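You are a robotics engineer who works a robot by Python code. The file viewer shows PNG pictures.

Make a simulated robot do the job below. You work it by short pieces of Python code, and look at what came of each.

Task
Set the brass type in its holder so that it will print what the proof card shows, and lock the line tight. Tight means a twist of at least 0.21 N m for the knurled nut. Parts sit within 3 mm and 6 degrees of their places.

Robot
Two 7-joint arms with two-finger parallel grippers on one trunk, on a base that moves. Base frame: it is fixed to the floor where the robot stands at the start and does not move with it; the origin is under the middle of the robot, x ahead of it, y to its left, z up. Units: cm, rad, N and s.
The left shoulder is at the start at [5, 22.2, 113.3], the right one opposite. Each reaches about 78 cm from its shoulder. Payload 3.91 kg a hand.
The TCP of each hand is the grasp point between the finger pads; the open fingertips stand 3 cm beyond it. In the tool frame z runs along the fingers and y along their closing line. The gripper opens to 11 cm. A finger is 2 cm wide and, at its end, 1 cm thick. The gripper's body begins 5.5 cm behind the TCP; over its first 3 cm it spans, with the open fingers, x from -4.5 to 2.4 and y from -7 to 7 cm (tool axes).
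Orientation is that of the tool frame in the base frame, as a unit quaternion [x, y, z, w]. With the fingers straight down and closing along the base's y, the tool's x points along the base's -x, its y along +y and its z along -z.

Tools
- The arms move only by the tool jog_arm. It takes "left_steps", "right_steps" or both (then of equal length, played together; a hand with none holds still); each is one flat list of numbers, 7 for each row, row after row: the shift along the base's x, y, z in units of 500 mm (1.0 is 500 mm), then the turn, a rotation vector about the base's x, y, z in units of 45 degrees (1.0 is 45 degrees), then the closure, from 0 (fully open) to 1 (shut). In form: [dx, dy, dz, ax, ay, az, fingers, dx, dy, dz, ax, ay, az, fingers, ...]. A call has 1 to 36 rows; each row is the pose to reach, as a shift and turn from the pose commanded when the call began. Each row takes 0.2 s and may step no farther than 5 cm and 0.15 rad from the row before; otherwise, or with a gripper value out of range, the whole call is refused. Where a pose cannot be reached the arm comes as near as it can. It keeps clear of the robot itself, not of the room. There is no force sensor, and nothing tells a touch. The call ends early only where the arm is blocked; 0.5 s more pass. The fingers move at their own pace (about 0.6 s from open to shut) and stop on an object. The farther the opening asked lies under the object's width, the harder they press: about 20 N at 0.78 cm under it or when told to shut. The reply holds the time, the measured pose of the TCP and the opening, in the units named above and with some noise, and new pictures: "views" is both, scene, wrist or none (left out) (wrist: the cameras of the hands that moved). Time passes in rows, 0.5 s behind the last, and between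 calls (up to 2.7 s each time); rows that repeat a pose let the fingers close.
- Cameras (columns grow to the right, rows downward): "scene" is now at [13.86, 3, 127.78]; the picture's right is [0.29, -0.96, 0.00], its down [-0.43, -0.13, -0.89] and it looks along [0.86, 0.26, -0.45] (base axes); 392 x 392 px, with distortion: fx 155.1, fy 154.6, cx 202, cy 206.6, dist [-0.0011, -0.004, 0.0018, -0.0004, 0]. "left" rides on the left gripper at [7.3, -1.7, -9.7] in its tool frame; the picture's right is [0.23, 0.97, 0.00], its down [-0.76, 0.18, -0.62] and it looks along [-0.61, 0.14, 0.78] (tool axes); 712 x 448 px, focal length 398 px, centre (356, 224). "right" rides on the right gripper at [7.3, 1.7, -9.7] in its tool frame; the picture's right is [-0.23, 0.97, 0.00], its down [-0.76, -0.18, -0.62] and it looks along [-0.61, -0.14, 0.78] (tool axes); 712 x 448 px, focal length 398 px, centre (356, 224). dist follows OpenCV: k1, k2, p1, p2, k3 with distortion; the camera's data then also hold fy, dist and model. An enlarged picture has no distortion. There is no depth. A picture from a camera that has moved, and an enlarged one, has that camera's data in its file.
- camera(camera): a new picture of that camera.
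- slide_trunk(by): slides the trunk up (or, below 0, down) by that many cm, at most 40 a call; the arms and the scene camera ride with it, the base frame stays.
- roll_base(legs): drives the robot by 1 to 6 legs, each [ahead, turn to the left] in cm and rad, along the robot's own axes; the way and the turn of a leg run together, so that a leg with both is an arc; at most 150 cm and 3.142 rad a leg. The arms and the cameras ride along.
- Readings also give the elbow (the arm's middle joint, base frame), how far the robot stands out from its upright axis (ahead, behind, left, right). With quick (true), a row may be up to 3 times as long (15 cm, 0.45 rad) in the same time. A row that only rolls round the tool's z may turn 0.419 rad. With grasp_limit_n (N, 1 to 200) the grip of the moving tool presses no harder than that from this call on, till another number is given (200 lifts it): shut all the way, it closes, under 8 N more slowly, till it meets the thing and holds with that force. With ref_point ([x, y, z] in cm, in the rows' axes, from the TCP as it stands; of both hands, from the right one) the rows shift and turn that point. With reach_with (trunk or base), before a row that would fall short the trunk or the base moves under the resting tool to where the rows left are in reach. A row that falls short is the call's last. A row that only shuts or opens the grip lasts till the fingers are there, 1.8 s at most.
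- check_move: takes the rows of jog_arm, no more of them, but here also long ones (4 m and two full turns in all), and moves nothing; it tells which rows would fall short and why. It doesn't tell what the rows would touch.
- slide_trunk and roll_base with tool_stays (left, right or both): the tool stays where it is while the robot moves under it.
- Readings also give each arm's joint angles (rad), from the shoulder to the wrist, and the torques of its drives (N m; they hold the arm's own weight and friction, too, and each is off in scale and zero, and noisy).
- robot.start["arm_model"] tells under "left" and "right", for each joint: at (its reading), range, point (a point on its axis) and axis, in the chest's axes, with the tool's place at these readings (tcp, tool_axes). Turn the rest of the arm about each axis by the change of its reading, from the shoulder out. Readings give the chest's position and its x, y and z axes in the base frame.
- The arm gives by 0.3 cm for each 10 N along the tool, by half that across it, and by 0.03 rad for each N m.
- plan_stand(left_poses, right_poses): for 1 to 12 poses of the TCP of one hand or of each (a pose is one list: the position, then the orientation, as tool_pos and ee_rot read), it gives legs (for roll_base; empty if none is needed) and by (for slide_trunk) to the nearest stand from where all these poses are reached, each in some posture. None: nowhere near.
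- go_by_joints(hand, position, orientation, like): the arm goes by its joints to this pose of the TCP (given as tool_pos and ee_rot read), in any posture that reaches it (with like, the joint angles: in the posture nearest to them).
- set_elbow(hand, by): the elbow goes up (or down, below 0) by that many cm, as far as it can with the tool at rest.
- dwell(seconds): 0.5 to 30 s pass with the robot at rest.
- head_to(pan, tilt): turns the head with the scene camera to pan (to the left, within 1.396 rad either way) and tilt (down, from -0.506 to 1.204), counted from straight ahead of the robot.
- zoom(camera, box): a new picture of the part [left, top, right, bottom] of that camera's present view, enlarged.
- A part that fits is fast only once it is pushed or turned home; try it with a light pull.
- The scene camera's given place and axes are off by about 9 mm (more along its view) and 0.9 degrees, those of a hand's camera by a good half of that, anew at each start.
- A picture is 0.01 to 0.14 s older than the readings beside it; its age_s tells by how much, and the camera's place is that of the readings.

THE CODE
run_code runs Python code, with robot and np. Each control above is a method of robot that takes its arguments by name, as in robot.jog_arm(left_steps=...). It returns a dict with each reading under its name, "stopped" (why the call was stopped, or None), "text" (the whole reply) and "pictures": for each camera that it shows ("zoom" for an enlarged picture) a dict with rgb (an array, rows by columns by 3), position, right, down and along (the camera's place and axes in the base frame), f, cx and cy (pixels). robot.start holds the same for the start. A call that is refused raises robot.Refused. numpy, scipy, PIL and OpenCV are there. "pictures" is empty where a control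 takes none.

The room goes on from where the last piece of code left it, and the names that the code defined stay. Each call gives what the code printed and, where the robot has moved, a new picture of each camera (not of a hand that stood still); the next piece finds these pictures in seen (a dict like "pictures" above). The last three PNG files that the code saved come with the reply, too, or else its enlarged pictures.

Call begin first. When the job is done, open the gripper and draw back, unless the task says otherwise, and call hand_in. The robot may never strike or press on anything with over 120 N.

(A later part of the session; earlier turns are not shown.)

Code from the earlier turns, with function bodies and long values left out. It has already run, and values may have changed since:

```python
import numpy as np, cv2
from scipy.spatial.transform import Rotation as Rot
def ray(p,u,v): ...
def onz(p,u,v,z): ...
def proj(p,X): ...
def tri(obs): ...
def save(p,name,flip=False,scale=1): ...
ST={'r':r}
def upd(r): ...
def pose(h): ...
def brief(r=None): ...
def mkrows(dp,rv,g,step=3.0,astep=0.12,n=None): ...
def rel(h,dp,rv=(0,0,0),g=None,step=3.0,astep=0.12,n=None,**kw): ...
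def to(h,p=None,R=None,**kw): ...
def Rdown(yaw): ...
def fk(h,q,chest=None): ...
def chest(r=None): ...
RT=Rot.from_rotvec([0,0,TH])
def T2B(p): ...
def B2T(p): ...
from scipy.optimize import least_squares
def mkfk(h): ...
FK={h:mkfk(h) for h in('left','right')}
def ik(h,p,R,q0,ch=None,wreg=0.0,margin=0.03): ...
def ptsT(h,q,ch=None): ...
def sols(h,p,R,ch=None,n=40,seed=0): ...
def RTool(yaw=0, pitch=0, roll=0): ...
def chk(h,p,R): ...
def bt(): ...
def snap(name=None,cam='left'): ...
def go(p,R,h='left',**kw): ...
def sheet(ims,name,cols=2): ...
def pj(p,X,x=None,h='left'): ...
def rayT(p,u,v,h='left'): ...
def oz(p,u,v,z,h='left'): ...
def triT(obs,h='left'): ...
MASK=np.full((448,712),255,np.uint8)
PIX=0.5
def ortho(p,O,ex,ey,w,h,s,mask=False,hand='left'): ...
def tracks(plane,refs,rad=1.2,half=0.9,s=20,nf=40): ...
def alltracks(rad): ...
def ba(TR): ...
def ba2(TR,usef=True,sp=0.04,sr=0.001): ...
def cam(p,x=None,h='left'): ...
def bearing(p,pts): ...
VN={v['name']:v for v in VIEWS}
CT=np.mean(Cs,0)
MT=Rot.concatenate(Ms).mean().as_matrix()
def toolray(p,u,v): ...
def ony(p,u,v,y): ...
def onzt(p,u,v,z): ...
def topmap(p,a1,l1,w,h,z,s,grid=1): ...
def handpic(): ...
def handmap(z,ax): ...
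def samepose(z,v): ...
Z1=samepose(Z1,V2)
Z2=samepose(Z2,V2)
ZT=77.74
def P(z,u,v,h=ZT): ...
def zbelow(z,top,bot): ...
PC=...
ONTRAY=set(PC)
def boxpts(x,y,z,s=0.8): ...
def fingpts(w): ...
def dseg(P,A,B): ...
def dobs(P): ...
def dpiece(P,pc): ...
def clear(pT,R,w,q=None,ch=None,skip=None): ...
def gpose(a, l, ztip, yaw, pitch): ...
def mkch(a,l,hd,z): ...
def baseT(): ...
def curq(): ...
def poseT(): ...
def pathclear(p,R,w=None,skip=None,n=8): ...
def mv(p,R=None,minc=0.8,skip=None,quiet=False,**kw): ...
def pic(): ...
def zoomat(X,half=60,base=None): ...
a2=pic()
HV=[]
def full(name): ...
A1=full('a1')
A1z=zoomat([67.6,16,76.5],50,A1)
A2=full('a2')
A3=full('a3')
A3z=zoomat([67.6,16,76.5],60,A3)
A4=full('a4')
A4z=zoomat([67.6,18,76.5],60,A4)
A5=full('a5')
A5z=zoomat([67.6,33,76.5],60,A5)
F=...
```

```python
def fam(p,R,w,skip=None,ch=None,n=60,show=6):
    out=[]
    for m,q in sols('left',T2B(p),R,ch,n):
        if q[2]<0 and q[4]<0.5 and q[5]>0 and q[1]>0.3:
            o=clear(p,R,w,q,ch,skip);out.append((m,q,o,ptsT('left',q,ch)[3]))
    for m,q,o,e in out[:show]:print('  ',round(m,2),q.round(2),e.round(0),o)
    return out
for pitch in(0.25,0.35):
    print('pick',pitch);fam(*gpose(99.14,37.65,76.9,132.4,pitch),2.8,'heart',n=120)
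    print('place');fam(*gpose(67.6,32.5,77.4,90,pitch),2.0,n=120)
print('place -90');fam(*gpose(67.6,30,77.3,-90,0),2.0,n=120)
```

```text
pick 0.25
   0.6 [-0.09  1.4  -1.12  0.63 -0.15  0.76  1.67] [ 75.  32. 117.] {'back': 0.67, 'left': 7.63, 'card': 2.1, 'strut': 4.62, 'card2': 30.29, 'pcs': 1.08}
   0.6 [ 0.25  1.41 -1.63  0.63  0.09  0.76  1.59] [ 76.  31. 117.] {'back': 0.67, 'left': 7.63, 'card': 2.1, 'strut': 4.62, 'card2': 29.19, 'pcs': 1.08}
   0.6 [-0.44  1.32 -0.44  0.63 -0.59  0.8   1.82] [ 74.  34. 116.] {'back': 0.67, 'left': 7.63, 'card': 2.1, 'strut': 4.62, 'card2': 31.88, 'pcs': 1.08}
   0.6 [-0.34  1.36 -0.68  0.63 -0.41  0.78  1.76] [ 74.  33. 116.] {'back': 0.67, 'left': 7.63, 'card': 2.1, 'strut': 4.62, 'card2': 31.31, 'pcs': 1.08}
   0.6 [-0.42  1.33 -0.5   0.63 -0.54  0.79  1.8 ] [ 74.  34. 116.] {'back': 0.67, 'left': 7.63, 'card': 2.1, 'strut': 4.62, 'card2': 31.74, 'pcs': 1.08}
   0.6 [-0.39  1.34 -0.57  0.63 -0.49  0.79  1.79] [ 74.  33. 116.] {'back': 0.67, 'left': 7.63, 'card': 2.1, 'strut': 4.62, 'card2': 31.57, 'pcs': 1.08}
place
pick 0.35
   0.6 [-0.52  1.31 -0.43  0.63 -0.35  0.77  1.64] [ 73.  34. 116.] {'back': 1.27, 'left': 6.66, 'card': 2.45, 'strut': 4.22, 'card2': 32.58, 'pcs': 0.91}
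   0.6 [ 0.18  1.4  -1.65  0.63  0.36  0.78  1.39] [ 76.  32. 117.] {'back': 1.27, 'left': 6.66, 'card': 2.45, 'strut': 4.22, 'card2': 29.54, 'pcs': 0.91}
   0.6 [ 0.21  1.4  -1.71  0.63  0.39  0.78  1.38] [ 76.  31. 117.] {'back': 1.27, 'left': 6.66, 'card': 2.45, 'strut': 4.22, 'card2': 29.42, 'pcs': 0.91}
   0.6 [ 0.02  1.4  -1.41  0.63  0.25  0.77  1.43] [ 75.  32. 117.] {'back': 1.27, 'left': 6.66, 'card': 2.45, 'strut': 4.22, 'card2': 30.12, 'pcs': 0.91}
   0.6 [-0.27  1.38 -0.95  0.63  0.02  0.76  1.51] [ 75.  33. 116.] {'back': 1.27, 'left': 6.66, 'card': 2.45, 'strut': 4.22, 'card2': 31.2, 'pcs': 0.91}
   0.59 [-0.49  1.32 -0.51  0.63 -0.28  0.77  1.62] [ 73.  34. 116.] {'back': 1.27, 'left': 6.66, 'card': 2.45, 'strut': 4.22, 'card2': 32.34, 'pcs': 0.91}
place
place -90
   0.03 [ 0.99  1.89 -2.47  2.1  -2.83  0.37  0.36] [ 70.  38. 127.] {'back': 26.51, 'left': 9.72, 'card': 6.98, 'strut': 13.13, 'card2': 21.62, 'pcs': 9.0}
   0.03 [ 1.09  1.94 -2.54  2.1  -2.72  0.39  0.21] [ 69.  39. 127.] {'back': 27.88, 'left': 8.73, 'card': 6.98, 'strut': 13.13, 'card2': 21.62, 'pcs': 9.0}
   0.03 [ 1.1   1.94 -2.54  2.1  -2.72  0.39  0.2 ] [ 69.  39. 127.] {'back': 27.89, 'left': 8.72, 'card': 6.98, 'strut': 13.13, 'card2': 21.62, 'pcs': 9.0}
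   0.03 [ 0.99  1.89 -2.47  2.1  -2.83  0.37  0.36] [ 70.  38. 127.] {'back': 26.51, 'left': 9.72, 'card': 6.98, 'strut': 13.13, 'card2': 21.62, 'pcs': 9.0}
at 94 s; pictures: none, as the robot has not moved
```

```python
def allfam(p,R,w,skip=None,ch=None,n=150):
    S=sols('left',T2B(p),R,ch,n);keep=[]
    for m,q in S:
        if all(np.abs(q-k).max()>0.45 for k in keep):
            keep.append(q);o=clear(p,R,w,q,ch,skip);print('  ',round(m,2),q.round(2),ptsT('left',q,ch)[3].round(0),{k:v for k,v in o.items() if k in('left','card','card2')})
for name,(p,R) in {'h30':gpose(67.6,30,77.3,-90,0),'h15':gpose(67.6,15,77.3,-90,0),'tr':gpose(88,32,97,-90,0),'A':gpose(93.8,39.1,76.8,-81,0),'heartplace':gpose(67.6,32.5,77.4,90,0.35)}.items():
    print(name);allfam(p,R,2.8)
```

```text
'card': 6.6, 'card2': 10.11}
   0.05 [ 1.15 -0.34  2.38  2.26  2.55  1.23 -2.95] [ 61. -11. 111.] {'left': 33.05, 'card': 6.6, 'card2': 10.11}
   0.03 [-1.    0.91  0.12  2.26  0.61 -1.16  2.97] [ 62.  40. 112.] {'left': 7.76, 'card': 6.6, 'card2': 10.11}
tr
   0.63 [ 1.62  0.5   1.74  1.78 -1.57 -1.38  0.19] [ 81.   5. 125.] {'left': 19.0, 'card': 4.2, 'card2': 14.02}
   0.59 [ 2.38  0.66  1.88  1.78 -2.25 -0.74  0.45] [ 78.  14. 140.] {'left': 19.0, 'card': 4.2, 'card2': 21.57}
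   0.36 [ 1.06  2.2  -1.57  1.78 -1.34  1.11 -1.14] [ 64.  41. 132.] {'left': 7.02, 'card': 4.2, 'card2': 21.57}
   0.36 [ 0.9   2.2  -1.52  1.78  1.89 -1.01  1.97] [ 64.  40. 134.] {'left': 8.15, 'card': 4.2, 'card2': 21.57}
   0.34 [ 0.59  2.22 -1.43  1.78 -1.05  0.84 -1.27] [ 66.  37. 138.] {'left': 11.09, 'card': 4.2, 'card2': 21.57}
   0.34 [ 2.63  0.72  1.89  1.78  0.53  0.61 -2.44] [ 76.  19. 142.] {'left': 18.91, 'card': 4.2, 'card2': 21.57}
   0.33 [ 1.68  2.24 -1.75  1.78 -1.65  1.49 -1.12] [ 61.  43. 122.] {'left': 5.17, 'card': 4.2, 'card2': 21.57}
   0.33 [ 0.42  2.24 -1.38  1.78  2.24 -0.75  1.78] [ 68.  35. 139.] {'left': 13.2, 'card': 4.2, 'card2': 21.57}
   0.3 [ 1.88  2.26 -1.8   1.78  1.38 -1.62  2.01] [ 61.  42. 118.] {'left': 5.6, 'card': 4.2, 'card2': 21.57}
   0.24 [ 2.29  0.64  1.87  1.78  0.99  0.8  -2.76] [ 78.  13. 138.] {'left': 19.0, 'card': 4.2, 'card2': 21.57}
   0.22 [-0.19  2.34 -1.27  1.78 -0.06  0.54 -1.98] [ 73.  25. 143.] {'left': 18.37, 'card': 4.2, 'card2': 21.57}
   0.21 [ 1.16  0.46  1.6   1.78 -1.23 -1.8   0.26] [ 79.   5. 113.] {'left': 19.0, 'card': 4.2, 'card2': 8.66}
   0.16 [-0.93  0.82  1.28  1.78  1.19 -1.84  1.94] [ 61.  40. 112.] {'left': 7.58, 'card': 4.2, 'card2': 21.57}
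   0.15 [-1.    0.83  1.29  1.78 -1.91  1.8  -1.18] [ 61.  41. 113.] {'left': 7.05, 'card': 4.2, 'card2': 21.57}
   0.15 [-0.5   2.41 -1.25  1.78 -2.64 -0.6   0.72] [ 76.  19. 142.] {'left': 18.87, 'card': 4.2, 'card2': 21.57}
   0.15 [-0.52  2.42 -1.25  1.78  0.53  0.61 -2.45] [ 76.  19. 142.] {'left': 18.92, 'card': 4.2, 'card2': 21.57}
   0.14 [ 0.03  2.3  -1.3   1.78  2.72 -0.58  1.45] [ 71.  29. 142.] {'left': 18.2, 'card': 4.2, 'card2': 21.57}
   0.14 [ 2.24  2.33 -1.86  1.78 -1.97  1.87 -1.21] [ 61.  40. 112.] {'left': 7.9, 'card': 4.2, 'card2': 21.57}
   0.13 [ 1.13  0.46  1.59  1.78  1.93  1.82 -2.87] [ 79.   5. 113.] {'left': 19.0, 'card': 4.2, 'card2': 8.56}
   0.07 [ 2.34  2.35 -1.87  1.78  1.1  -1.93  1.9 ] [ 62.  39. 110.] {'left': 8.9, 'card': 4.2, 'card2': 21.57}
   0.06 [-0.86  2.5  -1.27  1.78 -2.14 -0.81  0.38] [ 78.  13. 138.] {'left': 19.0, 'card': 4.2, 'card2': 21.57}
   0.03 [ 2.93  0.79  1.87  1.78 -0.02  0.54 -2.01] [ 73.  25. 143.] {'left': 18.39, 'card': 4.2, 'card2': 21.57}
   0.03 [-0.99  2.54 -1.29  1.78  1.14  0.91 -2.84] [ 79.  10. 136.] {'left': 19.0, 'card': 4.2, 'card2': 21.57}
A
   0.89 [ 0.19  1.53 -1.5   0.92 -0.43  0.65 -1.74] [ 76.  32. 121.] {'left': 11.2, 'card': 1.66, 'card2': 29.29}
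   0.88 [-0.27  1.53 -1.    0.92 -0.5   0.66 -1.71] [ 76.  33. 121.] {'left': 11.18, 'card': 1.66, 'card2': 29.29}
   0.67 [-0.48  0.86  0.77  0.92 -2.17  1.33 -1.52] [ 66.  35. 107.] {'left': 11.11, 'card': 1.66, 'card2': 29.29}
   0.65 [-0.5   0.88  0.74  0.92  1.02 -1.31  1.64] [ 66.  35. 107.] {'left': 11.09, 'card': 1.66, 'card2': 29.29}
   0.59 [ 0.62  0.68  1.97  0.93 -0.85 -1.39  0.8 ] [ 76.  18. 106.] {'left': 11.69, 'card': 1.66, 'card2': 14.5}
   0.57 [ 0.65  0.69  2.    0.92  2.26  1.37 -2.36] [ 76.  17. 106.] {'left': 11.69, 'card': 1.66, 'card2': 14.36}
   0.51 [-0.22  0.72  1.07  0.93  0.52 -1.49  1.45] [ 67.  30. 103.] {'left': 11.17, 'card': 1.66, 'card2': 28.43}
   0.47 [ 0.3   0.62  1.63  0.93 -0.34 -1.54  1.02] [ 72.  21. 102.] {'left': 11.57, 'card': 1.66, 'card2': 18.14}
   0.41 [-0.74  1.08  0.44  0.92  1.48 -1.08  1.72] [ 69.  37. 113.] {'left': 10.97, 'card': 1.66, 'card2': 29.29}
   0.34 [-0.81  1.48 -0.34  0.93 -0.68  0.69 -1.62] [ 75.  34. 120.] {'left': 11.14, 'card': 1.66, 'card2': 29.29}
   0.29 [-0.58  1.51 -0.65  0.93  2.58 -0.67  1.47] [ 75.  33. 120.] {'left': 11.15, 'card': 1.66, 'card2': 29.29}
   0.26 [ 0.92  0.82  2.3   0.93 -1.34 -1.15  0.67] [ 79.  17. 111.] {'left': 11.69, 'card': 1.66, 'card2': 14.45}
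   0.25 [-0.9   1.27  0.18  0.92 -1.23  0.87 -1.45] [ 71.  36. 117.] {'left': 11.1, 'card': 1.66, 'card2': 29.29}
   0.22 [ 0.95  0.84  2.34  0.92  1.74  1.12 -2.48] [ 80.  18. 112.] {'left': 11.69, 'card': 1.66, 'card2': 14.72}
   0.22 [-0.93  1.34  0.06  0.92  2.08 -0.81  1.65] [ 73.  36. 118.] {'left': 11.09, 'card': 1.66, 'card2': 29.29}
   0.19 [ 2.78  2.35 -2.24  0.92  0.77 -1.41  1.55] [ 66.  33. 105.] {'left': 11.12, 'card': 1.66, 'card2': 29.29}
   0.18 [ 0.99  1.52 -2.38  0.92 -0.3   0.64 -1.8 ] [ 77.  32. 121.] {'left': 11.25, 'card': 1.66, 'card2': 29.29}
   0.18 [ 2.65  1.62  2.39  0.93 -0.54  0.67 -1.69] [ 76.  33. 121.] {'left': 11.17, 'card': 1.66, 'card2': 29.29}
   0.16 [ 0.11  1.53 -1.42  0.92  2.7  -0.65  1.41] [ 76.  32. 121.] {'left': 11.19, 'card': 1.66, 'card2': 29.29}
   0.13 [ 0.35  0.63  1.67  0.92  2.74  1.52 -2.15] [ 72.  20. 102.] {'left': 11.62, 'card': 1.66, 'card2': 17.5}
   0.1 [-0.13  0.69  1.16  0.92 -2.77  1.53 -1.76] [ 67.  29. 102.] {'left': 11.22, 'card': 1.66, 'card2': 26.59}
   0.09 [ 2.57  2.22 -2.48  0.92 -2.    1.25 -1.47] [ 67.  36. 109.] {'left': 11.1, 'card': 1.66, 'card2': 29.29}
   0.04 [ 0.93  1.52 -2.31  0.93  2.82 -0.64  1.35] [ 77.  32. 121.] {'left': 11.23, 'card': 1.66, 'card2': 29.29}
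   0.03 [ 2.53  1.63  2.53  0.93  2.57 -0.67  1.47] [ 75.  33. 120.] {'left': 11.15, 'card': 1.66, 'card2': 29.29}
   0.03 [ 2.94  1.61  2.06  0.93  2.66 -0.66  1.43] [ 76.  33. 121.] {'left': 11.18, 'card': 1.66, 'card2': 29.29}
   0.03 [ 2.94  2.43 -2.06  0.92 -2.64  1.5  -1.7 ] [ 67.  30. 103.] {'left': 11.18, 'card': 1.66, 'card2': 28.2}
heartplace
   0.7 [-0.08  1.68 -1.85  1.81  1.37  0.63 -0.58] [ 76.  33. 125.] {'left': 8.03, 'card': 6.52, 'card2': 30.9}
   0.57 [ 2.4   1.46  1.89  1.81  1.44  0.71 -0.6 ] [ 77.  32. 124.] {'left': 8.03, 'card': 6.52, 'card2': 30.9}
   0.5 [-0.65  1.68 -1.34  1.81  1.43  0.69 -0.6 ] [ 76.  32. 125.] {'left': 8.03, 'card': 6.52, 'card2': 30.9}
   0.46 [ 2.3   1.46  1.98  1.81 -1.7  -0.72  2.54] [ 77.  32. 124.] {'left': 8.03, 'card': 6.52, 'card2': 30.9}
   0.46 [-0.58  1.67 -1.41  1.81 -1.72 -0.69  2.54] [ 76.  32. 125.] {'left': 8.03, 'card': 6.52, 'card2': 30.9}
   0.43 [ 0.06  1.68 -1.99  1.81 -1.79 -0.62  2.57] [ 75.  34. 125.] {'left': 8.03, 'card': 6.52, 'card2': 30.9}
   0.36 [-0.75 -0.04  1.25  1.81  1.02 -1.61 -1.88] [ 41.  30. 102.] {'left': 8.03, 'card': 6.52, 'card2': 30.9}
   0.28 [ 0.41  1.71 -2.29  1.81  1.29  0.57 -0.55] [ 74.  35. 126.] {'left': 8.03, 'card': 6.52, 'card2': 30.9}
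   0.27 [-0.61 -0.08  1.38  1.81 -2.24  1.74  1.18] [42. 27. 99.] {'left': 8.03, 'card': 6.52, 'card2': 30.9}
   0.11 [ 0.59  0.39  2.43  1.81  2.44  1.89 -0.16] [ 71.  12. 101.] {'left': 8.03, 'card': 6.52, 'card2': 11.36}
   0.08 [-1.07  1.7  -0.97  1.81 -1.67 -0.75  2.53] [ 77.  31. 124.] {'left': 8.03, 'card': 6.52, 'card2': 30.83}
   0.08 [ 1.69  1.39  2.49  1.81 -1.6  -0.83  2.53] [ 78.  29. 123.] {'left': 8.03, 'card': 6.52, 'card2': 28.5}
   0.07 [ 0.67  0.48  2.49  1.81 -0.81 -1.81  2.89] [ 73.  12. 103.] {'left': 8.03, 'card': 6.52, 'card2': 11.03}
   0.06 [-1.09  0.13  0.95  1.81 -1.84  1.25  1.42] [ 41.  38. 109.] {'left': 8.03, 'card': 6.52, 'card2': 30.9}
   0.06 [ 2.91  1.47  1.42  1.81  1.38  0.65 -0.59] [ 76.  33. 125.] {'left': 8.03, 'card': 6.52, 'card2': 30.9}
   0.05 [ 1.66  1.38  2.51  1.81  1.55  0.84 -0.62] [ 78.  29. 123.] {'left': 8.03, 'card': 6.52, 'card2': 28.24}
   0.05 [ 2.91  1.47  1.42  1.81 -1.76 -0.65  2.55] [ 76.  33. 125.] {'left': 8.03, 'card': 6.52, 'card2': 30.9}
   0.05 [ 0.7   1.76 -2.51  1.81 -1.95 -0.5   2.64] [ 73.  36. 126.] {'left': 8.03, 'card': 6.52, 'card2': 30.9}
   0.03 [-1.12  1.7  -0.92  1.81  1.48  0.76 -0.61] [ 77.  31. 124.] {'left': 8.03, 'card': 6.52, 'card2': 30.6}
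at 94 s; pictures: none, as the robot has not moved
```

```python
def allfam(p,R,w,skip=None,ch=None,n=150,mm=0.15):
    S=sols('left',T2B(p),R,ch,n);keep=[]
    for m,q in S:
        if m>mm and all(np.abs(q-k)[:4].max()>0.45 for k in keep):
            keep.append(q);o=clear(p,R,w,q,ch,skip);print('  ',round(m,2),q.round(2),ptsT('left',q,ch)[3].round(0),o['left'],o['card'],o['card2'])
for name,(p,R) in {'h30':gpose(67.6,30,77.3,-90,0),'h20':gpose(67.6,20,77.3,-90,0),'h15':gpose(67.6,15,77.3,-90,0)}.items():
    print(name);allfam(p,R,2.8)
for name,(p,R) in {'h30':gpose(67.6,30,77.3,-90,0),'h20':gpose(67.6,20,77.3,-90,0)}.items():
    print(name,'118');allfam(p,R,2.8,ch=mkch(31.7,4.1,-0.9,118))
```

```text
h30
   0.41 [-0.63  1.77 -1.12  2.1  -0.49 -0.41 -1.7 ] [ 78.  30. 127.] 17.63 6.6 21.62
   0.41 [ 0.14  1.75 -1.79  2.1  -0.23 -0.36 -2.07] [ 75.  34. 127.] 14.43 6.6 21.62
   0.41 [ 2.38  1.36  2.13  2.1  -0.53 -0.43 -1.63] [ 78.  30. 126.] 18.36 6.6 21.62
   0.38 [ 0.61  1.79 -2.19  2.1   0.   -0.35 -2.37] [ 73.  36. 127.] 12.32 6.6 21.62
   0.35 [ 0.64 -0.04  2.22  2.1  -0.48 -1.64  0.12] [63.  1. 99.] 21.0 6.6 12.96
   0.32 [-0.81 -0.08  0.97  2.1  -2.54  1.52 -1.52] [ 39.  30. 103.] 17.69 6.6 21.62
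h20
   0.28 [-0.63  1.67 -0.78  2.24  0.29 -0.6  -2.41] [ 77.  31. 124.] 16.73 6.6 13.29
   0.28 [-0.13  1.64 -1.25  2.24  0.34 -0.62 -2.49] [ 76.  32. 124.] 15.54 6.6 13.29
   0.28 [ 0.49  1.64 -1.84  2.24  0.37 -0.63 -2.57] [ 75.  33. 124.] 14.56 6.6 13.29
   0.28 [-0.87  0.12  0.56  2.24  0.5  -1.49  2.12] [ 43.  34. 104.] 13.84 6.6 13.29
   0.28 [ 2.63  1.48  2.25  2.24  0.3  -0.61 -2.43] [ 77.  32. 124.] 16.37 6.6 13.29
   0.2 [ 1.02 -0.2   2.35  2.24 -0.58 -1.35  0.09] [ 64.  -8. 107.] 31.0 6.6 13.29
h15
   0.26 [-0.4   1.53 -0.8   2.26  0.52 -0.8  -2.66] [ 76.  33. 121.] 15.28 6.6 10.11
   0.26 [-0.86  1.47 -0.31  2.26  0.55 -0.83 -2.73] [ 75.  34. 120.] 14.04 6.6 10.11
   0.26 [ 0.31  1.54 -1.53  2.26  0.51 -0.79 -2.62] [ 76.  32. 121.] 15.89 6.6 10.11
   0.26 [ 0.81  1.53 -2.03  2.26  0.5  -0.78 -2.6 ] [ 77.  32. 121.] 16.25 6.6 10.11
   0.26 [-0.87  0.43  0.3   2.26  0.51 -1.43  2.53] [ 51.  38. 105.] 10.38 6.6 10.11
   0.19 [ 2.77  1.61  2.31  2.26  0.52 -0.8  -2.65] [ 76.  33. 121.] 15.33 6.6 10.11
   0.15 [-0.53 -0.25  0.67  2.26  0.15 -1.7   1.79] [39. 21. 98.] 26.89 6.6 10.11
h30 118
   0.26 [-0.07  1.96 -1.64  2.25 -0.43 -0.31 -1.85] [ 75.  31. 127.] 16.8 6.6 21.62
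   0.26 [ 0.51  2.03 -2.04  2.25  0.29 -0.29 -2.72] [ 70.  36. 128.] 11.86 6.6 21.62
   0.26 [-0.87  2.04 -1.07  2.25 -0.89 -0.53 -1.19] [ 80.  23. 125.] 20.35 6.6 21.62
   0.26 [2.58 1.16 1.86 2.25 2.37 0.43 1.74] [ 78.  27. 126.] 20.22 6.6 21.62
   0.26 [-0.81 -0.07  1.11  2.25  0.69 -1.72  1.62] [39. 30. 97.] 17.79 6.6 21.62
   0.26 [2.01 1.02 2.22 2.25 2.18 0.66 2.12] [ 81.  20. 123.] 20.48 6.6 20.29
   0.26 [ 1.    2.2  -2.3   2.25 -2.31  0.47 -0.3 ] [ 63.  41. 126.] 7.17 6.6 21.62
   0.26 [ 0.8   0.12  2.21  2.25 -0.69 -1.72 -0.09] [69.  1. 97.] 21.0 6.6 6.89
   0.19 [1.54 0.75 2.38 2.25 2.15 1.   2.43] [ 82.  11. 116.] 20.88 6.6 10.46
h20 118
at 94 s; pictures: none, as the robot has not moved
```

```python
ZR=76.86
def tool_from_cam(p):
    C,M=cam(p);Rm=M@MT.T;return C-Rm@CT,RT*Rot.from_matrix(Rm)
def fmask(w):
    m=np.full((448,712),255,np.uint8)
    cv2.fillPoly(m,[np.array([[0,250],[712,358],[712,448],[0,448]])],0)
    for s in(1,-1):
        for y1,z0,z1 in((1.25,-0.2,3.35),(1.75,-5.5,0.2)):
            Q=np.array([[x,s*(w/2+y),z] for x in(-1.15,1.15) for y in(-0.1,y1) for z in(z0,z1)]);q=(Q-CT)@MT
            uv=np.c_[356+398.4*q[:,0]/q[:,2],224+398.4*q[:,1]/q[:,2]].astype(np.int32);cv2.fillConvexPoly(m,cv2.convexHull(uv),0)
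    return m
def shifted(p,d):
    p=dict(p);p['position']=np.array(p['position'])+T2B(d);return p
# edge-based fit of the holder's top-plane edges
REF=VN['h5']
def gray(im): return cv2.cvtColor(im,cv2.COLOR_RGB2GRAY).astype(np.float32)
def edgefit(p,X0,X1,nrm,rng=0.25,n=30,pol=0,m=None):
    # offset (cm along nrm) of the strongest edge near segment X0-X1
    t=np.linspace(0,1,n)[:,None,None];o=np.arange(-rng,rng+1e-6,0.01)
    X=np.array(X0,float)+(np.array(X1,float)-X0)*t+o[None,:,None]*np.array(nrm,float)
    uv=(pj(p,X)-PIX).astype(np.float32);g=cv2.remap(gray(p['rgb']),uv[...,0],uv[...,1],cv2.INTER_CUBIC)
    ok=((uv[...,0]>1)&(uv[...,0]<710)&(uv[...,1]>1)&(uv[...,1]<446)).all(1)
    if m is not None: ok&=cv2.remap(m,uv[...,0],uv[...,1],cv2.INTER_NEAREST).min(1)>0
    if ok.sum()<3:return None
    pr=cv2.GaussianBlur(g[ok].mean(0)[None],(0,0),2)[0];d=np.gradient(pr);d=abs(d) if pol==0 else d*pol
    i=int(np.argmax(d[2:-2]))+2;return o[i]+0.01*.5*(d[i-1]-d[i+1])/(d[i-1]-2*d[i]+d[i+1]),X[ok][:,len(o)//2].mean(0)
for nm in('h1','h5','h3','h4'):
    v=VN[nm];print(nm,[np.round(edgefit(v,*a)[0],3) for a in [([69.2,29.03,ZR],[69.6,29.03,ZR],[0,1,0]),([69.2,24,ZR],[69.6,24,ZR],[0,1,0]),([69.85,28.8,ZR],[69.85,27.8,ZR],[1,0,0]),([68.9,28.8,ZR],[68.9,27.8,ZR],[1,0,0]),([69.85,25.2,ZR],[69.85,24.2,ZR],[1,0,0]),([68.9,25.2,ZR],[68.9,24.2,ZR],[1,0,0])]])
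for i in range(4):
    r=upd(robot.dwell(seconds=0.5));v=pic()
    e=[np.round(edgefit(v,*a)[0],3) for a in [([69.2,29.03,ZR],[69.6,29.03,ZR],[0,1,0]),([69.85,28.8,ZR],[69.85,27.8,ZR],[1,0,0]),([68.9,28.8,ZR],[68.9,27.8,ZR],[1,0,0])]]
    tp=tool_from_cam(v)[0];print(r['t'],poseT()[0],tp,e,'img-based',(tp[0]-(e[1]+e[2])/2).round(3),(tp[1]-e[0]).round(3),v['age_s'])
```

```text
h1 [np.float64(-0.007), np.float64(-0.018), np.float64(-0.026), np.float64(-0.008), np.float64(-0.035), np.float64(-0.022)]
h5 [np.float64(-0.012), np.float64(-0.015), np.float64(-0.017), np.float64(0.006), np.float64(-0.032), np.float64(-0.008)]
h3 [np.float64(-0.008), np.float64(-0.015), np.float64(-0.005), np.float64(0.006), np.float64(-0.02), np.float64(-0.005)]
h4 [np.float64(-0.019), np.float64(-0.021), np.float64(-0.014), np.float64(0.006), np.float64(-0.03), np.float64(-0.008)]
94.8 [67.651 28.944 83.8  ] [67.497 29.077 83.819] [np.float64(0.005), np.float64(-0.093), np.float64(-0.059)] img-based 67.573 29.072 0.051
95.3 [67.668 28.928 83.8  ] [67.506 29.062 83.817] [np.float64(0.009), np.float64(-0.091), np.float64(-0.057)] img-based 67.58 29.053 0.03
95.8 [67.655 28.921 83.8  ] [67.493 29.055 83.817] [np.float64(0.004), np.float64(-0.1), np.float64(-0.066)] img-based 67.576 29.051 0.042
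96.3 [67.658 28.931 83.8  ] [67.496 29.066 83.818] [np.float64(0.012), np.float64(-0.097), np.float64(-0.063)] img-based 67.576 29.054 0.054
at 96 s; pictures: scene
```

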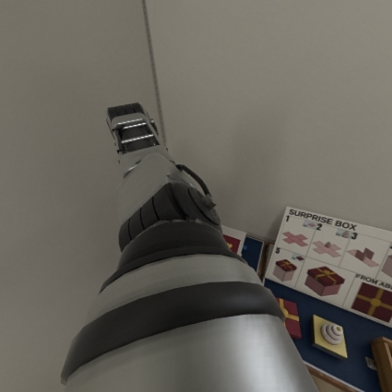

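```python
for nm in('h0','h1','h2','h3','h4','h5'):
    v=VN[nm];out=[]
    for a0 in(65.42,66.5,68.75,69.88):
        row=[]
        for l0,l1 in((18.5,23),(29.5,33)):
            e=edgefit(v,[a0,l0,ZR],[a0,l1,ZR],[1,0,0],rng=0.2,m=MASK);row.append(None if e is None else round(float(a0+e[0]),2))
        out.append(row)
    e=edgefit(v,[65.7,34.9,ZR],[69.6,34.9,ZR],[0,1,0],m=MASK);e2=edgefit(v,[65.6,18.05,ZR],[66.3,18.05,ZR],[0,1,0],m=MASK)
    print(nm,cam(v)[0].round(0),out,e and round(34.9+e[0],2),e2 and round(18.05+e2[0],2))
print(triT([(VN['h0'],424,226.5),(VN['h1'],464,128.5),(VN['h5'],187,56)]))
print(triT([(VN['h0'],413,295),(VN['h1'],440,208),(VN['h2'],410,79)]))
sheet([topmap(VN[k],72,37,27,9,ZR,45) for k in('h2','h3','h4')],'a.png',1)
```

```text
h0 [ 78.  25. 115.] [[65.39, 65.42], [66.45, 66.5], [68.71, 68.76], [69.85, 69.89]] 34.89 18.02
h1 [ 77.  23. 106.] [[65.39, 65.41], [66.45, 66.49], [68.72, 68.74], [69.84, 69.88]] None 18.02
h2 [ 73.   9. 102.] [[65.35, 65.4], [66.43, 66.48], [68.66, 68.71], [69.82, None]] 34.92 17.99
h3 [ 69.  11. 102.] [[65.38, 65.43], [66.46, 66.51], [68.65, 68.7], [69.85, 69.89]] 34.9 18.01
h4 [ 64.  17. 102.] [[65.32, 65.35], [66.46, 66.49], [68.76, 68.81], [69.84, 69.89]] 34.89 None
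h5 [ 61.  21. 101.] [[65.39, 65.42], [66.54, 66.49], [68.59, 68.63], [69.84, 69.89]] 34.89 None
(array([71.291, 11.997, 74.764]), [0.378, 0.261, 0.173])
(array([64.526, 12.272, 76.741]), [0.056, 0.17, 0.185])
at 96 s; pictures: a.png
```

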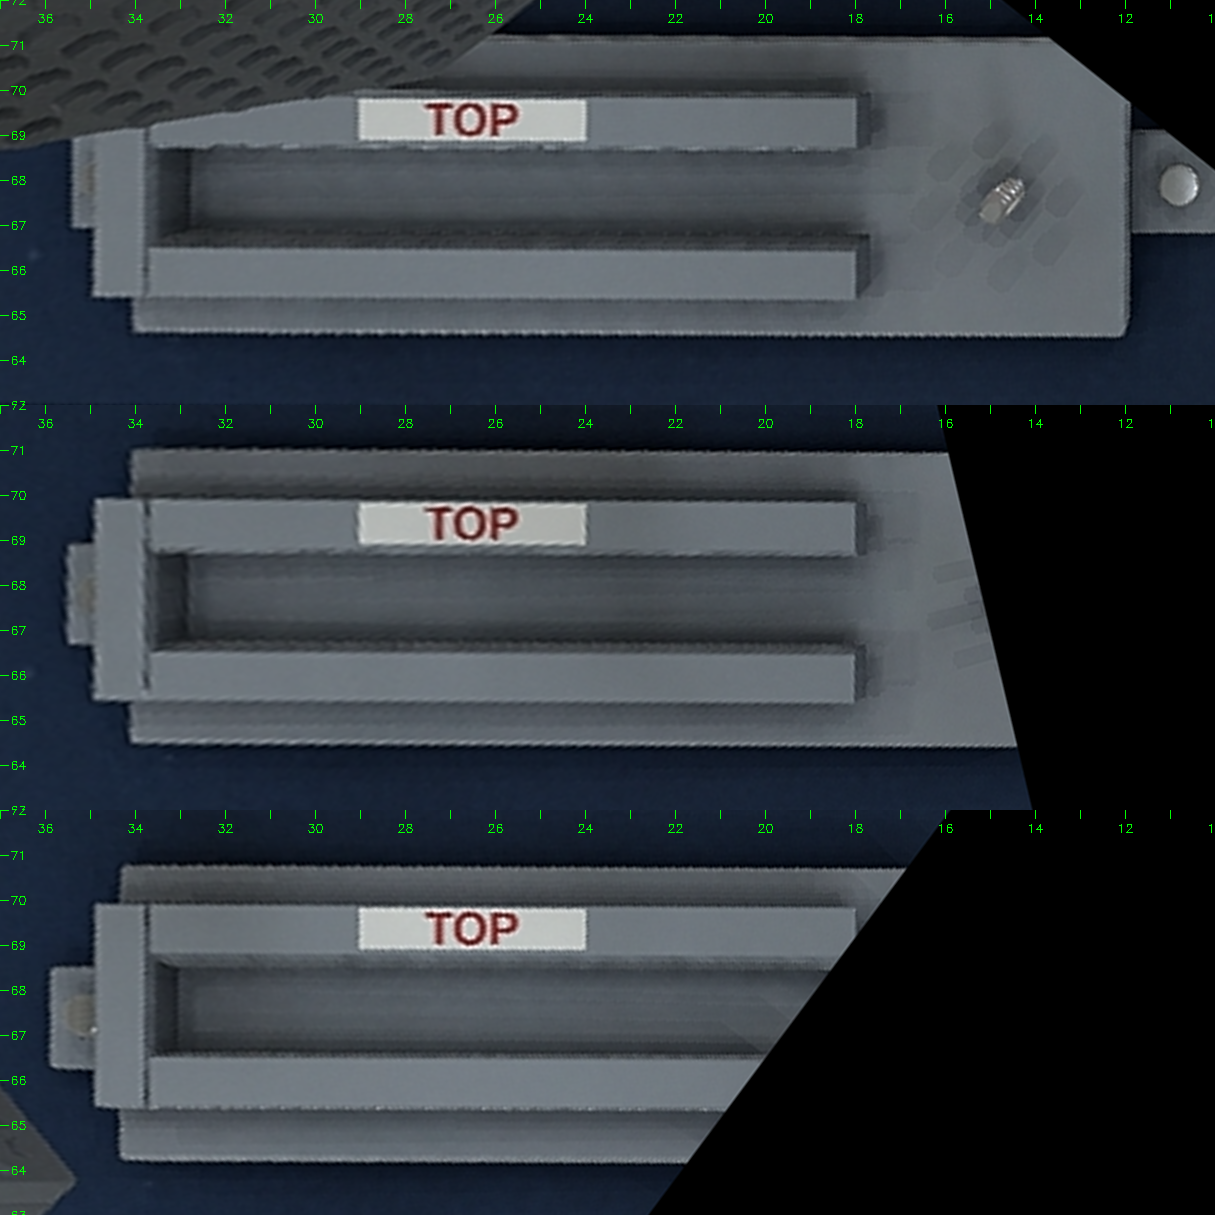

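```python
def ac(l): return 67.615+0.0037*(l-20.75)
ZF=75.85
def hedges():
    E=[]
    for l0,l1 in((18.4,21),(21,23.6),(24.2,26.5),(26.5,28.8),(29.4,31.5),(31.5,33.4)):
        for off,z in((-2.23,ZR),(3.42,ZF),(-3.42,ZF))+(((2.23,ZR),) if l1<24 or l0>29 else()):
            E.append(([ac(l0)+off,l0,z],[ac(l1)+off,l1,z],[1,0,0],1.0,0))
    for l0,l1 in((12.8,15),(15,17.6)):
        for off in(3.42,-3.42):E.append(([ac(l0)+off,l0,ZF],[ac(l1)+off,l1,ZF],[1,0,0],1.0,0))
    for l0,l1 in((24.2,25.0),(28.0,28.8)):
        E.append(([ac(l0)+1.265,l0,ZR],[ac(l1)+1.265,l1,ZR],[1,0,0],2.0,1));E.append(([ac(l0)+2.195,l0,ZR],[ac(l1)+2.195,l1,ZR],[1,0,0],2.0,-1))
    E.append(([69.1,29.02,ZR],[69.65,29.02,ZR],[0,1,0],2.0,-1));E.append(([69.1,23.98,ZR],[69.65,23.98,ZR],[0,1,0],2.0,1))
    E.append(([65.7,34.9,ZR],[66.4,34.9,ZR],[0,1,0],1.0,-1));E.append(([69.0,34.9,ZR],[69.6,34.9,ZR],[0,1,0],1.0,-1))
    E.append(([64.6,12.2,ZF],[66.2,12.2,ZF],[0,1,0],1.0,1));E.append(([69.1,12.2,ZF],[70.7,12.2,ZF],[0,1,0],1.0,1))
    return E
HE=hedges()
def locH(p,w=None,verbose=False):
    w=ST['r']['left_gripper_width'] if w is None else w;m=fmask(w);tot=np.zeros(3);q=p
    for rng in(0.3,0.15,0.1):
        A=[];b=[];C=cam(q)[0]
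        for X0,X1,n,wt,pol in HE:
            e=edgefit(q,X0,X1,n,rng,pol=pol,m=m)
            if e is None or abs(e[0])>rng-0.025:continue
            X=e[1];n=np.array(n,float);A.append(wt*np.r_[n[:2],((X-C)@n)/(C[2]-X[2])]);b.append(-wt*e[0])
        A=np.array(A);b=np.array(b)
        s=least_squares(lambda d:np.r_[(A@d-b)/0.03,(tot+d)/0.15],np.zeros(3),loss='cauchy');tot=tot+s.x;q=shifted(p,tot)
    if verbose: print('loc',tot,'n',len(b),'res',np.median(abs(A@s.x-b)).round(3))
    return q
for v,w in[(A1,8.8),(A2,8.8),(A3,8.8),(A4,8.8),(A5,8.8),(VN['h5'],11),(VN['h3'],11),(VN['h1'],11)]:
    q=locH(v,w,True);print('   ',tool_from_cam(q)[0],v['tool'][0] if len(v['name'])==2 and v['name'][0]=='a' else '')
def gw(w): return 1-w/11
rel('left',[0,0,0],g=gw(2.9))
mv(*gpose(73,30,88,-80,0));mv(*gpose(80,30,97,-40,0));mv(*gpose(88,32,98,30,0))
```

```text
loc [-0.038  0.113 -0.052] n 25 res 0.013
    [67.554 24.149 83.321] [67.542 24.03  83.29 ]
loc [ 0.105 -0.072 -0.045] n 19 res 0.023
    [66.99  21.907 84.056] [67.132 21.783 84.2  ]
loc [-0.074  0.058 -0.045] n 17 res 0.022
    [65.839 18.061 83.959] [65.857 18.104 84.13 ]
loc [ 0.149 -0.243 -0.044] n 29 res 0.013
    [67.613 18.835 83.634] [67.663 18.911 83.57 ]
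loc [ 0.068  0.013 -0.005] n 19 res 0.016
    [67.562 29.108 83.785] [67.65  28.975 83.78 ]
loc [ 0.002 -0.007  0.02 ] n 28 res 0.012
    [68.033 22.005 92.016] 
loc [-0.005 -0.034  0.044] n 33 res 0.01
    [68.002 17.858 92.995] 
loc [ 0.027 -0.006  0.075] n 34 res 0.007
    [71.966 22.024 96.13 ] 
at [72.903 29.965 91.26 ] err [-0.1  -0.04  0.06] q [ 0.14  2.17 -1.63  2.24 -2.22  0.12  0.13] elb [ 71.  32. 139.] chestz 123.89 {'back': 25.26, 'left': 15.83, 'card': 7.1, 'strut': 9.94, 'card2': 22.35, 'pcs': 9.0}
at [ 80.076  30.12  100.19 ] err [ 0.08  0.12 -0.01] q [-0.64  2.56 -1.32  2.12 -2.11 -0.57  1.05] elb [ 76.  14. 143.] chestz 123.83 {'back': 14.19, 'left': 19.54, 'card': 5.86, 'strut': 7.92, 'card2': 23.84, 'pcs': 9.0}
at [ 88.081  32.01  101.09 ] err [ 0.08  0.01 -0.11] q [-0.79  2.51 -1.28  1.78 -2.22 -0.79  2.53] elb [ 77.  14. 140.] chestz 123.81 {'back': 7.4, 'left': 15.46, 'card': 5.1, 'strut': 7.02, 'card2': 25.38, 'pcs': 9.0}
at 103 s; pictures: scene, left
```

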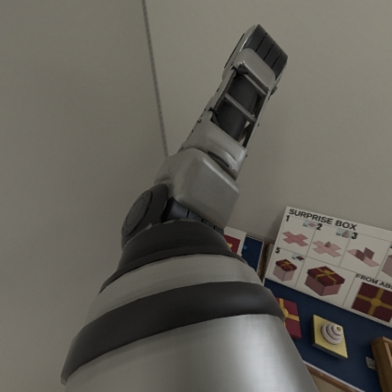

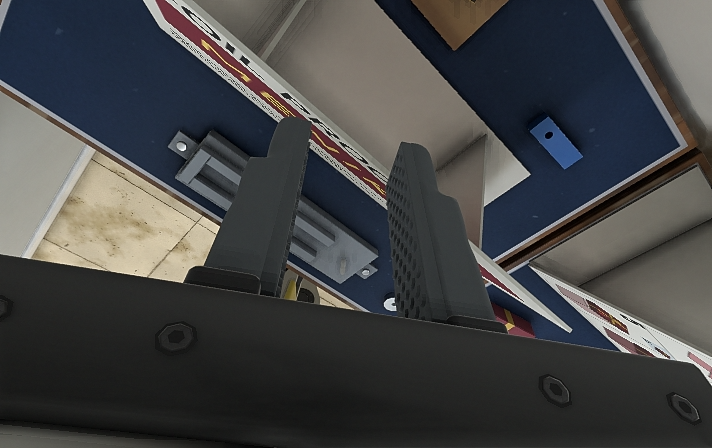

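```python
def fkT(q,ch=None):
    c,C=ch or chest();P,M,_=FK['left'](q);return B2T(c+C.apply(P[7])),C*Rot.from_matrix(M)
def jclear(q0,q1,w=None,n=16):
    w=ST['r']['left_gripper_width'] if w is None else w;mn={};zmin=999
    for s in np.linspace(0,1,n+1):
        q=q0+s*(q1-q0);p,R=fkT(q);o=clear(p,R,w,q);zmin=min(zmin,p[2])
        for k,v in o.items():mn[k]=min(mn.get(k,99),v)
    mn['zmin']=round(zmin,1);return mn
def jmove(p,R,seed,minc=3.0,dry=False):
    q,e=ik('left',T2B(p),R,seed,margin=0.08);mn=jclear(curq(),q)
    if dry or e>0.1 or min(mn.values())<minc:
        print('dry' if dry else 'REFUSED',q.round(2),round(e,3),mn)
        if not dry: raise RuntimeError('jmove')
        return q
    r=upd(robot.go_by_joints(hand='left',position=[float(x) for x in T2B(p)],orientation=[float(x) for x in R.as_quat()],like=[float(x) for x in q]))
    pp,RR=poseT();print('jat',pp,'q',curq().round(2),'want',q.round(2),'t',r['t'],r['stopped'],mn)
    return q
jmove(*gpose(86,30,100,0,0),[0.3,2.2,-1.35,1.8,-0.8,0.7,0.3],dry=True)
jmove(*gpose(83,30,102,0,0),[0.3,2.2,-1.35,1.8,-0.8,0.7,0.3],dry=True)
q=np.array([0.02,1.4,-1.41,0.63,0.25,0.77,1.43])
for p in([99.14,37.65,76.9],[98.5,37.65,82],[97,37,90],[94,36,97],[88,33,99]):
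    q,e=ik('left',T2B(gpose(*p,132.4,0.35)[0]),gpose(*p,132.4,0.35)[1],q);print(p,q.round(2),e.round(2),clear(*gpose(*p,132.4,0.35),2.9,q,skip='heart'))
```

```text
dry [ 0.34  2.37 -1.31  1.91 -0.83  0.73  0.22] 0.006 {'back': 4.22, 'left': 14.38, 'card': 5.04, 'strut': 6.97, 'card2': 24.18, 'pcs': 9.0, 'zmin': np.float64(101.0)}
dry [ 0.38  2.49 -1.35  2.03 -0.82  0.73  0.21] 0.004 {'back': 4.8, 'left': 14.82, 'card': 5.04, 'strut': 6.97, 'card2': 25.13, 'pcs': 9.0, 'zmin': np.float64(101.0)}
[99.14, 37.65, 76.9] [ 0.02  1.4  -1.41  0.62  0.25  0.77  1.43] 0.0 {'back': 1.27, 'left': 6.66, 'card': 2.45, 'strut': 4.22, 'card2': 30.01, 'pcs': 0.92}
[98.5, 37.65, 82] [-0.06  1.62 -1.4   0.91  0.37  0.71  1.37] 0.0 {'back': 1.91, 'left': 6.66, 'card': 1.2, 'strut': 4.65, 'card2': 32.44, 'pcs': 4.03}
[97, 37, 90] [-0.1   1.91 -1.44  1.22  0.51  0.71  1.29] 0.0 {'back': 3.41, 'left': 7.31, 'card': 5.08, 'strut': 7.09, 'card2': 32.79, 'pcs': 9.0}
[94, 36, 97] [-0.06  2.17 -1.52  1.48  0.57  0.73  1.24] 0.0 {'back': 6.41, 'left': 8.31, 'card': 6.03, 'strut': 7.86, 'card2': 31.95, 'pcs': 9.0}
[88, 33, 99] [ 0.02  2.36 -1.58  1.82  0.61  0.61  1.12] 0.0 {'back': 12.41, 'left': 11.31, 'card': 5.87, 'strut': 8.06, 'card2': 29.67, 'pcs': 9.0}
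at 103 s; pictures: none, as the robot has not moved
```

```python
jmove(*gpose(84,30,101,0,0),[0.3,2.3,-1.35,1.9,-0.8,0.7,0.3])
jmove(*gpose(90,34,99,132.4,0.35),[0.02,2.3,-1.58,1.75,0.61,0.61,1.12])
mv(*gpose(98,37.3,91,132.4,0.35))
mv(*gpose(99.0,37.65,84,132.4,0.35))
mv(*gpose(99.0,37.65,79.2,132.4,0.35),skip='heart')
```

```text
jat [ 84.046  30.062 104.3  ] q [ 0.37  2.43 -1.34  1.99 -0.83  0.72  0.22] want [ 0.36  2.44 -1.34  1.99 -0.82  0.71  0.21] t 106.1 None {'back': 4.68, 'left': 14.66, 'card': 5.04, 'strut': 6.97, 'card2': 24.8, 'pcs': 9.0, 'zmin': np.float64(101.0)}
jat [ 89.244  34.856 101.96 ] q [-0.    2.31 -1.56  1.72  0.59  0.65  1.17] want [-0.01  2.32 -1.56  1.72  0.6   0.66  1.16] t 108.6 None {'back': 10.26, 'left': 10.16, 'card': 5.71, 'strut': 8.02, 'card2': 24.74, 'pcs': 9.0, 'zmin': np.float64(101.9)}
at [97.346 38.157 94.12 ] err [0.09 0.05 0.11] q [-0.14  1.91 -1.41  1.17  0.5   0.76  1.32] elb [ 76.  31. 132.] chestz 123.98 {'back': 2.28, 'left': 6.92, 'card': 6.65, 'strut': 8.68, 'card2': 33.18, 'pcs': 9.0}
at [98.077 38.44  86.86 ] err [-0.18 -0.02 -0.15] q [-0.17  1.67 -1.31  0.95  0.4   0.72  1.36] elb [ 76.  32. 125.] chestz 123.98 {'back': 1.63, 'left': 6.66, 'card': 1.4, 'strut': 5.28, 'card2': 32.83, 'pcs': 5.78}
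at [98.365 38.354 82.27 ] err [ 0.1  -0.11  0.06] q [-0.14  1.5  -1.24  0.78  0.24  0.72  1.44] elb [ 76.  33. 120.] chestz 123.98 {'back': 1.3, 'left': 6.86, 'card': 1.52, 'strut': 4.62, 'card2': 31.48, 'pcs': 1.85}
at 112 s; pictures: scene, left
```

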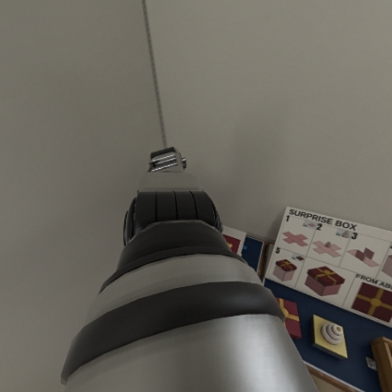

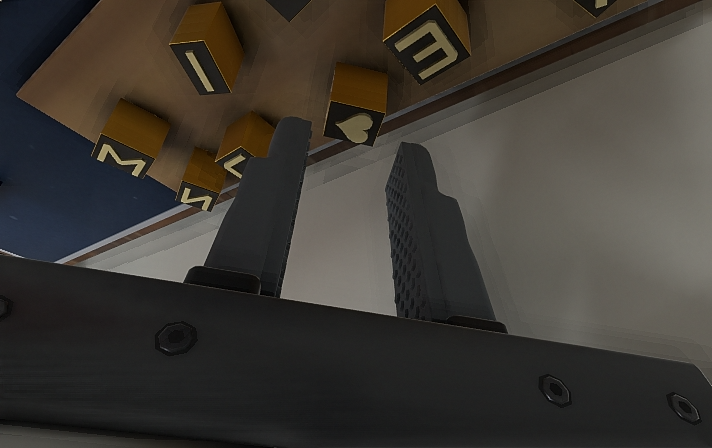

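```python
def facemap(p,pc,s=50,pad=0.0,z=None):
    a,l,ph,w=pc;hd=np.array([np.cos(np.radians(ph)),np.sin(np.radians(ph)),0]);rt=np.array([hd[1],-hd[0],0])
    W=w+2*pad;H=2+2*pad;O=np.array([a,l,ZT if z is None else z])+hd*H/2-rt*W/2
    return ortho(p,O,rt,-hd,W,H,s),hd,rt
TPL={}
for n,pc in PC.items():
    src={'K':Z1,'E':Z1,'heart':Z1,'T':Z1,'A':Z1,'H':VN['t3']}.get(n,Z2);TPL[n]=facemap(src,pc,pad=-0.1)[0]
def facematch(p,n,pc=None,z=None,pad=0.4,ang=(0,)):
    pc=pc or PC[n];best=None
    for da in ang:
        im,hd,rt=facemap(p,(pc[0],pc[1],pc[2]+da,pc[3]),pad=pad-0.1,z=z)
        c=cv2.matchTemplate(cv2.GaussianBlur(gray(im),(0,0),1.5),cv2.GaussianBlur(gray(TPL[n]),(0,0),1.5),cv2.TM_CCOEFF_NORMED);_,mx,_,(x,y)=cv2.minMaxLoc(c)
        if best is None or mx>best[0]: best=(mx,(x/50-pad)*rt-(y/50-pad)*hd,da)
    return best
def locT(p,verbose=True):
    m=fmask(ST['r']['left_gripper_width']);tot=np.zeros(3);q=p
    for it in range(2):
        A=[];b=[];C=cam(q)[0];used=[]
        for n in sorted(ONTRAY):
            X=np.array([PC[n][0],PC[n][1],ZT]);uv=pj(q,X+np.array([[.7,0,0],[-.7,0,0],[0,.7,0],[0,-.7,0]])).astype(int)
            if uv.min()<1 or uv[:,0].max()>710 or uv[:,1].max()>446 or m[uv[:,1],uv[:,0]].min()==0:continue
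            mx,d,_=facematch(q,n)
            if mx<0.75:continue
            used.append((n,round(mx,2),d[:2].round(2)))
            for k in(0,1):A.append(np.r_[np.eye(2)[k],(X-C)[k]/(C[2]-X[2])]);b.append(-d[k])
        if not A: print('no pieces matched');return p
        A=np.array(A);b=np.array(b);s=least_squares(lambda d:np.r_[(A@d-b)/0.03,(tot+d)/0.15],np.zeros(3),loss='soft_l1');tot=tot+s.x;q=shifted(p,tot)
    if verbose:print('locT',tot,used)
    return q
def drawbox(im,p,pc,z0,z1,col=(0,255,0),sc=1):
    a,l,ph,w=pc;hd=np.array([np.cos(np.radians(ph)),np.sin(np.radians(ph)),0]);rt=np.array([hd[1],-hd[0],0])
    T=[np.array([a,l,0])+hd*i+rt*j*w/2 for i,j in((1,1),(1,-1),(-1,-1),(-1,1))]
    for z in(z0,z1): cv2.polylines(im,[(pj(p,np.array(T)+[0,0,z])*sc*8-4).astype(np.int32)],True,col,1,cv2.LINE_AA,3)
def tipT(q):
    p,R=tool_from_cam(q);return p+(RT.inv()*R).apply([0,0,3.2])
v=pic();q=locT(v);print('tip',tipT(q),'reading',poseT()[0]+(RT.inv()*poseT()[1]).apply([0,0,3.2]))
im=cv2.resize(v['rgb'],None,fx=2,fy=2,interpolation=cv2.INTER_CUBIC)
for n in ONTRAY:drawbox(im,q,PC[n],75.34,ZT,sc=2)
save(im[:520,100:1300],'a.png')
sheet([cv2.copyMakeBorder(TPL[n],2,2,2,2+100-TPL[n].shape[1],cv2.BORDER_CONSTANT) for n in ['heart','H','A','K','I','N','E','M']],'b.png',8)
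```

```text
locT [ 0.169  0.21  -0.168] [('E', 0.98, array([0., 0.])), ('I', 0.99, array([-0.01, -0.02])), ('M', 0.99, array([ 0.01, -0.04])), ('N', 0.97, array([ 0.01, -0.02])), ('heart', 0.98, array([ 0., -0.]))]
tip [99.171 37.704 79.123] reading [99.099 37.567 79.257]
at 112 s; pictures: a.png, b.png
```

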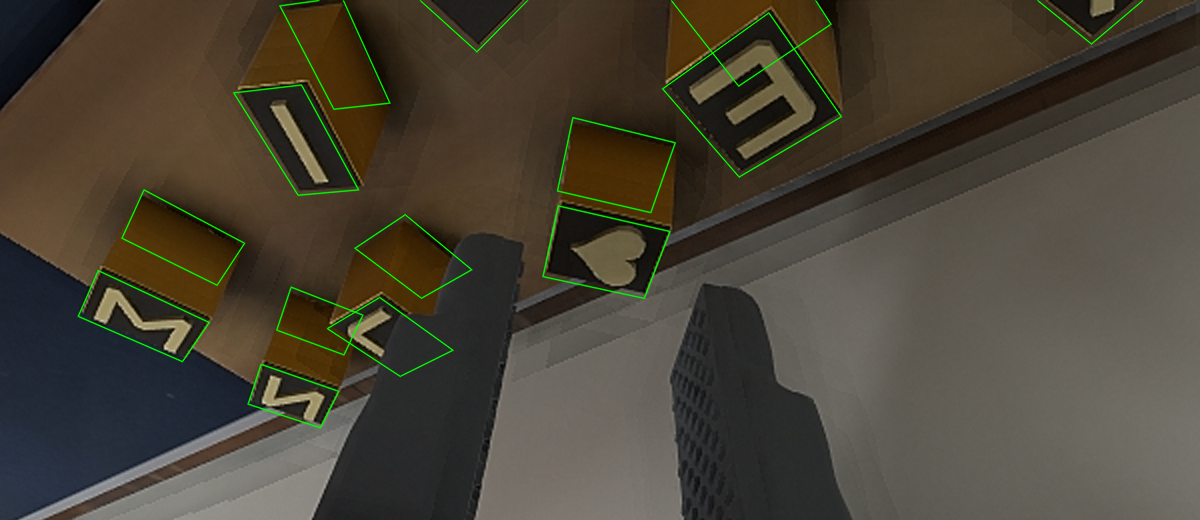

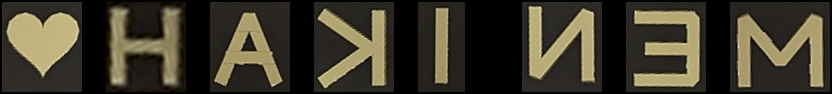

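```python
def relT(d,rv=(0,0,0),**kw): return rel('left',T2B(d),T2B(rv),**kw)
relT([-0.03,-0.05,-2.25],step=0.8)
v=pic();q=locT(v);t=tipT(q);print('tip',t,clear(*tool_from_cam(q),2.9,curq(),skip='heart'))
save(v,'a.png')
if np.abs(t-[99.14,37.65,76.85]).max()<0.2:
    r=rel('left',[0,0,0],g=1.0,grasp_limit_n=200);print(r['left_gripper_width'])
```

```text
locT [ 0.188  0.125 -0.171] [('E', 0.98, array([-0.  ,  0.02])), ('I', 0.99, array([-0.,  0.])), ('M', 0.99, array([ 0.  , -0.02])), ('heart', 0.94, array([ 0., -0.]))]
tip [99.184 37.532 76.906] {'back': 1.26, 'left': 6.9, 'card': 2.32, 'strut': 4.18, 'card2': 30.66, 'pcs': 1.02}
1.93
at 113 s; pictures: scene, left, a.png
```

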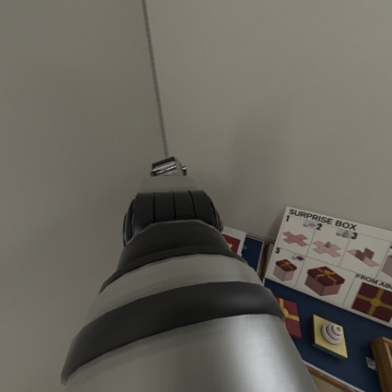

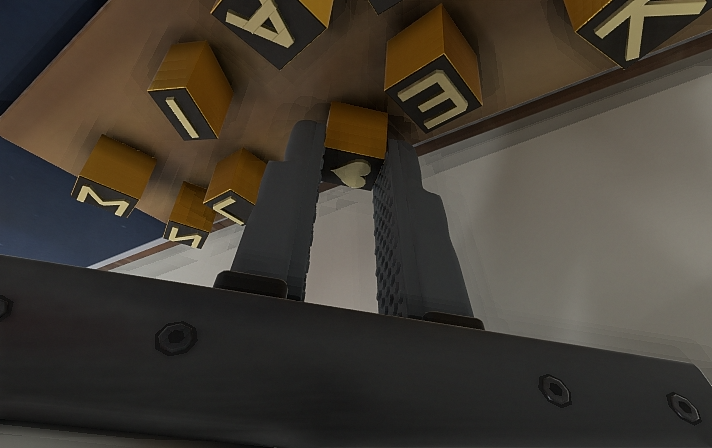

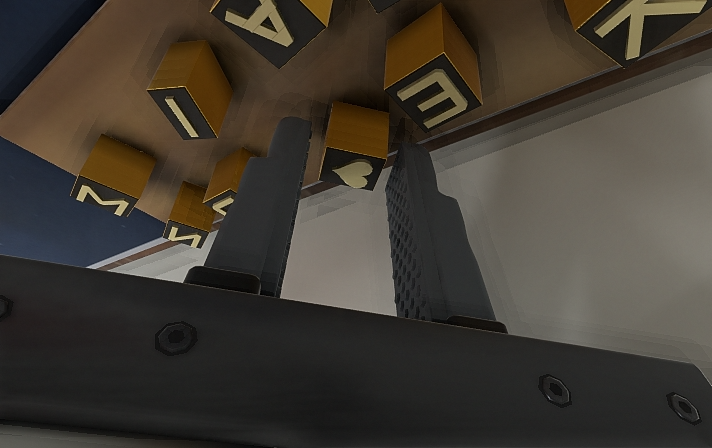

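```python
HELD={}
def record(n):
    v=pic();ONTRAY.discard(n);q=locT(v);mx,d,da=facematch(q,n,ang=np.arange(-4,4.1,1))
    a,l,ph,w=PC[n];p,R=tool_from_cam(q);Rt=RT.inv()*R
    c=np.array([a,l,ZT])+d;Rp=Rot.from_rotvec([0,0,np.radians(ph+da)])
    HELD.update(n=n,c=Rt.inv().apply(c-p),R=Rt.inv()*Rp,w=w,img=v['rgb'].copy());print(n,'match',round(mx,2),d,da,'face in tool',HELD['c'],'head in tool',HELD['R'].apply([1,0,0]))
def heldpose(q):
    p,R=tool_from_cam(q);Rt=RT.inv()*R;return p+Rt.apply(HELD['c']),Rt*HELD['R']
def heldcorners(q):
    c,R=heldpose(q);w=HELD['w']
    return np.array([c+R.apply([i,j*w/2,z]) for z in(-0.1,-2.4) for i,j in((1,1),(1,-1),(-1,-1),(-1,1))])
def drawheld(im,q,sc):
    P=(pj(q,heldcorners(q))*sc*8-4).astype(np.int32)
    cv2.polylines(im,[P[:4],P[4:]],True,(0,255,0),1,cv2.LINE_AA,3)
def heldview(name='a.png',q=None):
    v=pic();z=robot.zoom(camera='left',box=[236,60,476,211])['pictures']['zoom'];z=samepose(z,q or v);im=z['rgb'].copy();drawheld(im,z,1);save(im,name);return z
record('heart');heldview('a.png')
relT([-0.1,0,3.5],step=1.0);heldview('b.png')
mv(*gpose(99.0,37.65,87,132.4,0.35),step=2);mv(*gpose(97.5,37,97,132.4,0.35),step=2.5)
heldview('c.png');print(ST['r']['left_gripper_width'])
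```

```text
locT [ 0.184  0.113 -0.18 ] [('E', 0.98, array([-0.  ,  0.02])), ('I', 0.99, array([-0.,  0.])), ('M', 0.99, array([ 0.  , -0.02])), ('N', 0.92, array([ 0.01, -0.02]))]
heart match 0.89 [-0.072 -0.04  -0.   ] 1.0 face in tool [-0.173 -0.011  2.363] head in tool [0.013 1.    0.   ]
at [98.157 38.531 90.09 ] err [-0.1   0.07  0.08] q [-0.19  1.77 -1.34  1.02  0.46  0.76  1.35] elb [ 76.  32. 128.] chestz 123.97 {'back': 1.51, 'left': 6.57, 'card': 3.33, 'strut': 6.42, 'card2': 33.61, 'pcs': 9.0}
at [ 96.779  37.867 100.02 ] err [0.02 0.06 0.01] q [-0.14  2.08 -1.45  1.29  0.53  0.82  1.32] elb [ 75.  30. 137.] chestz 123.97 {'back': 2.87, 'left': 7.24, 'card': 9.3, 'strut': 10.91, 'card2': 32.79, 'pcs': 9.0}
1.93
at 117 s; pictures: scene, left, a.png, b.png, c.png
```

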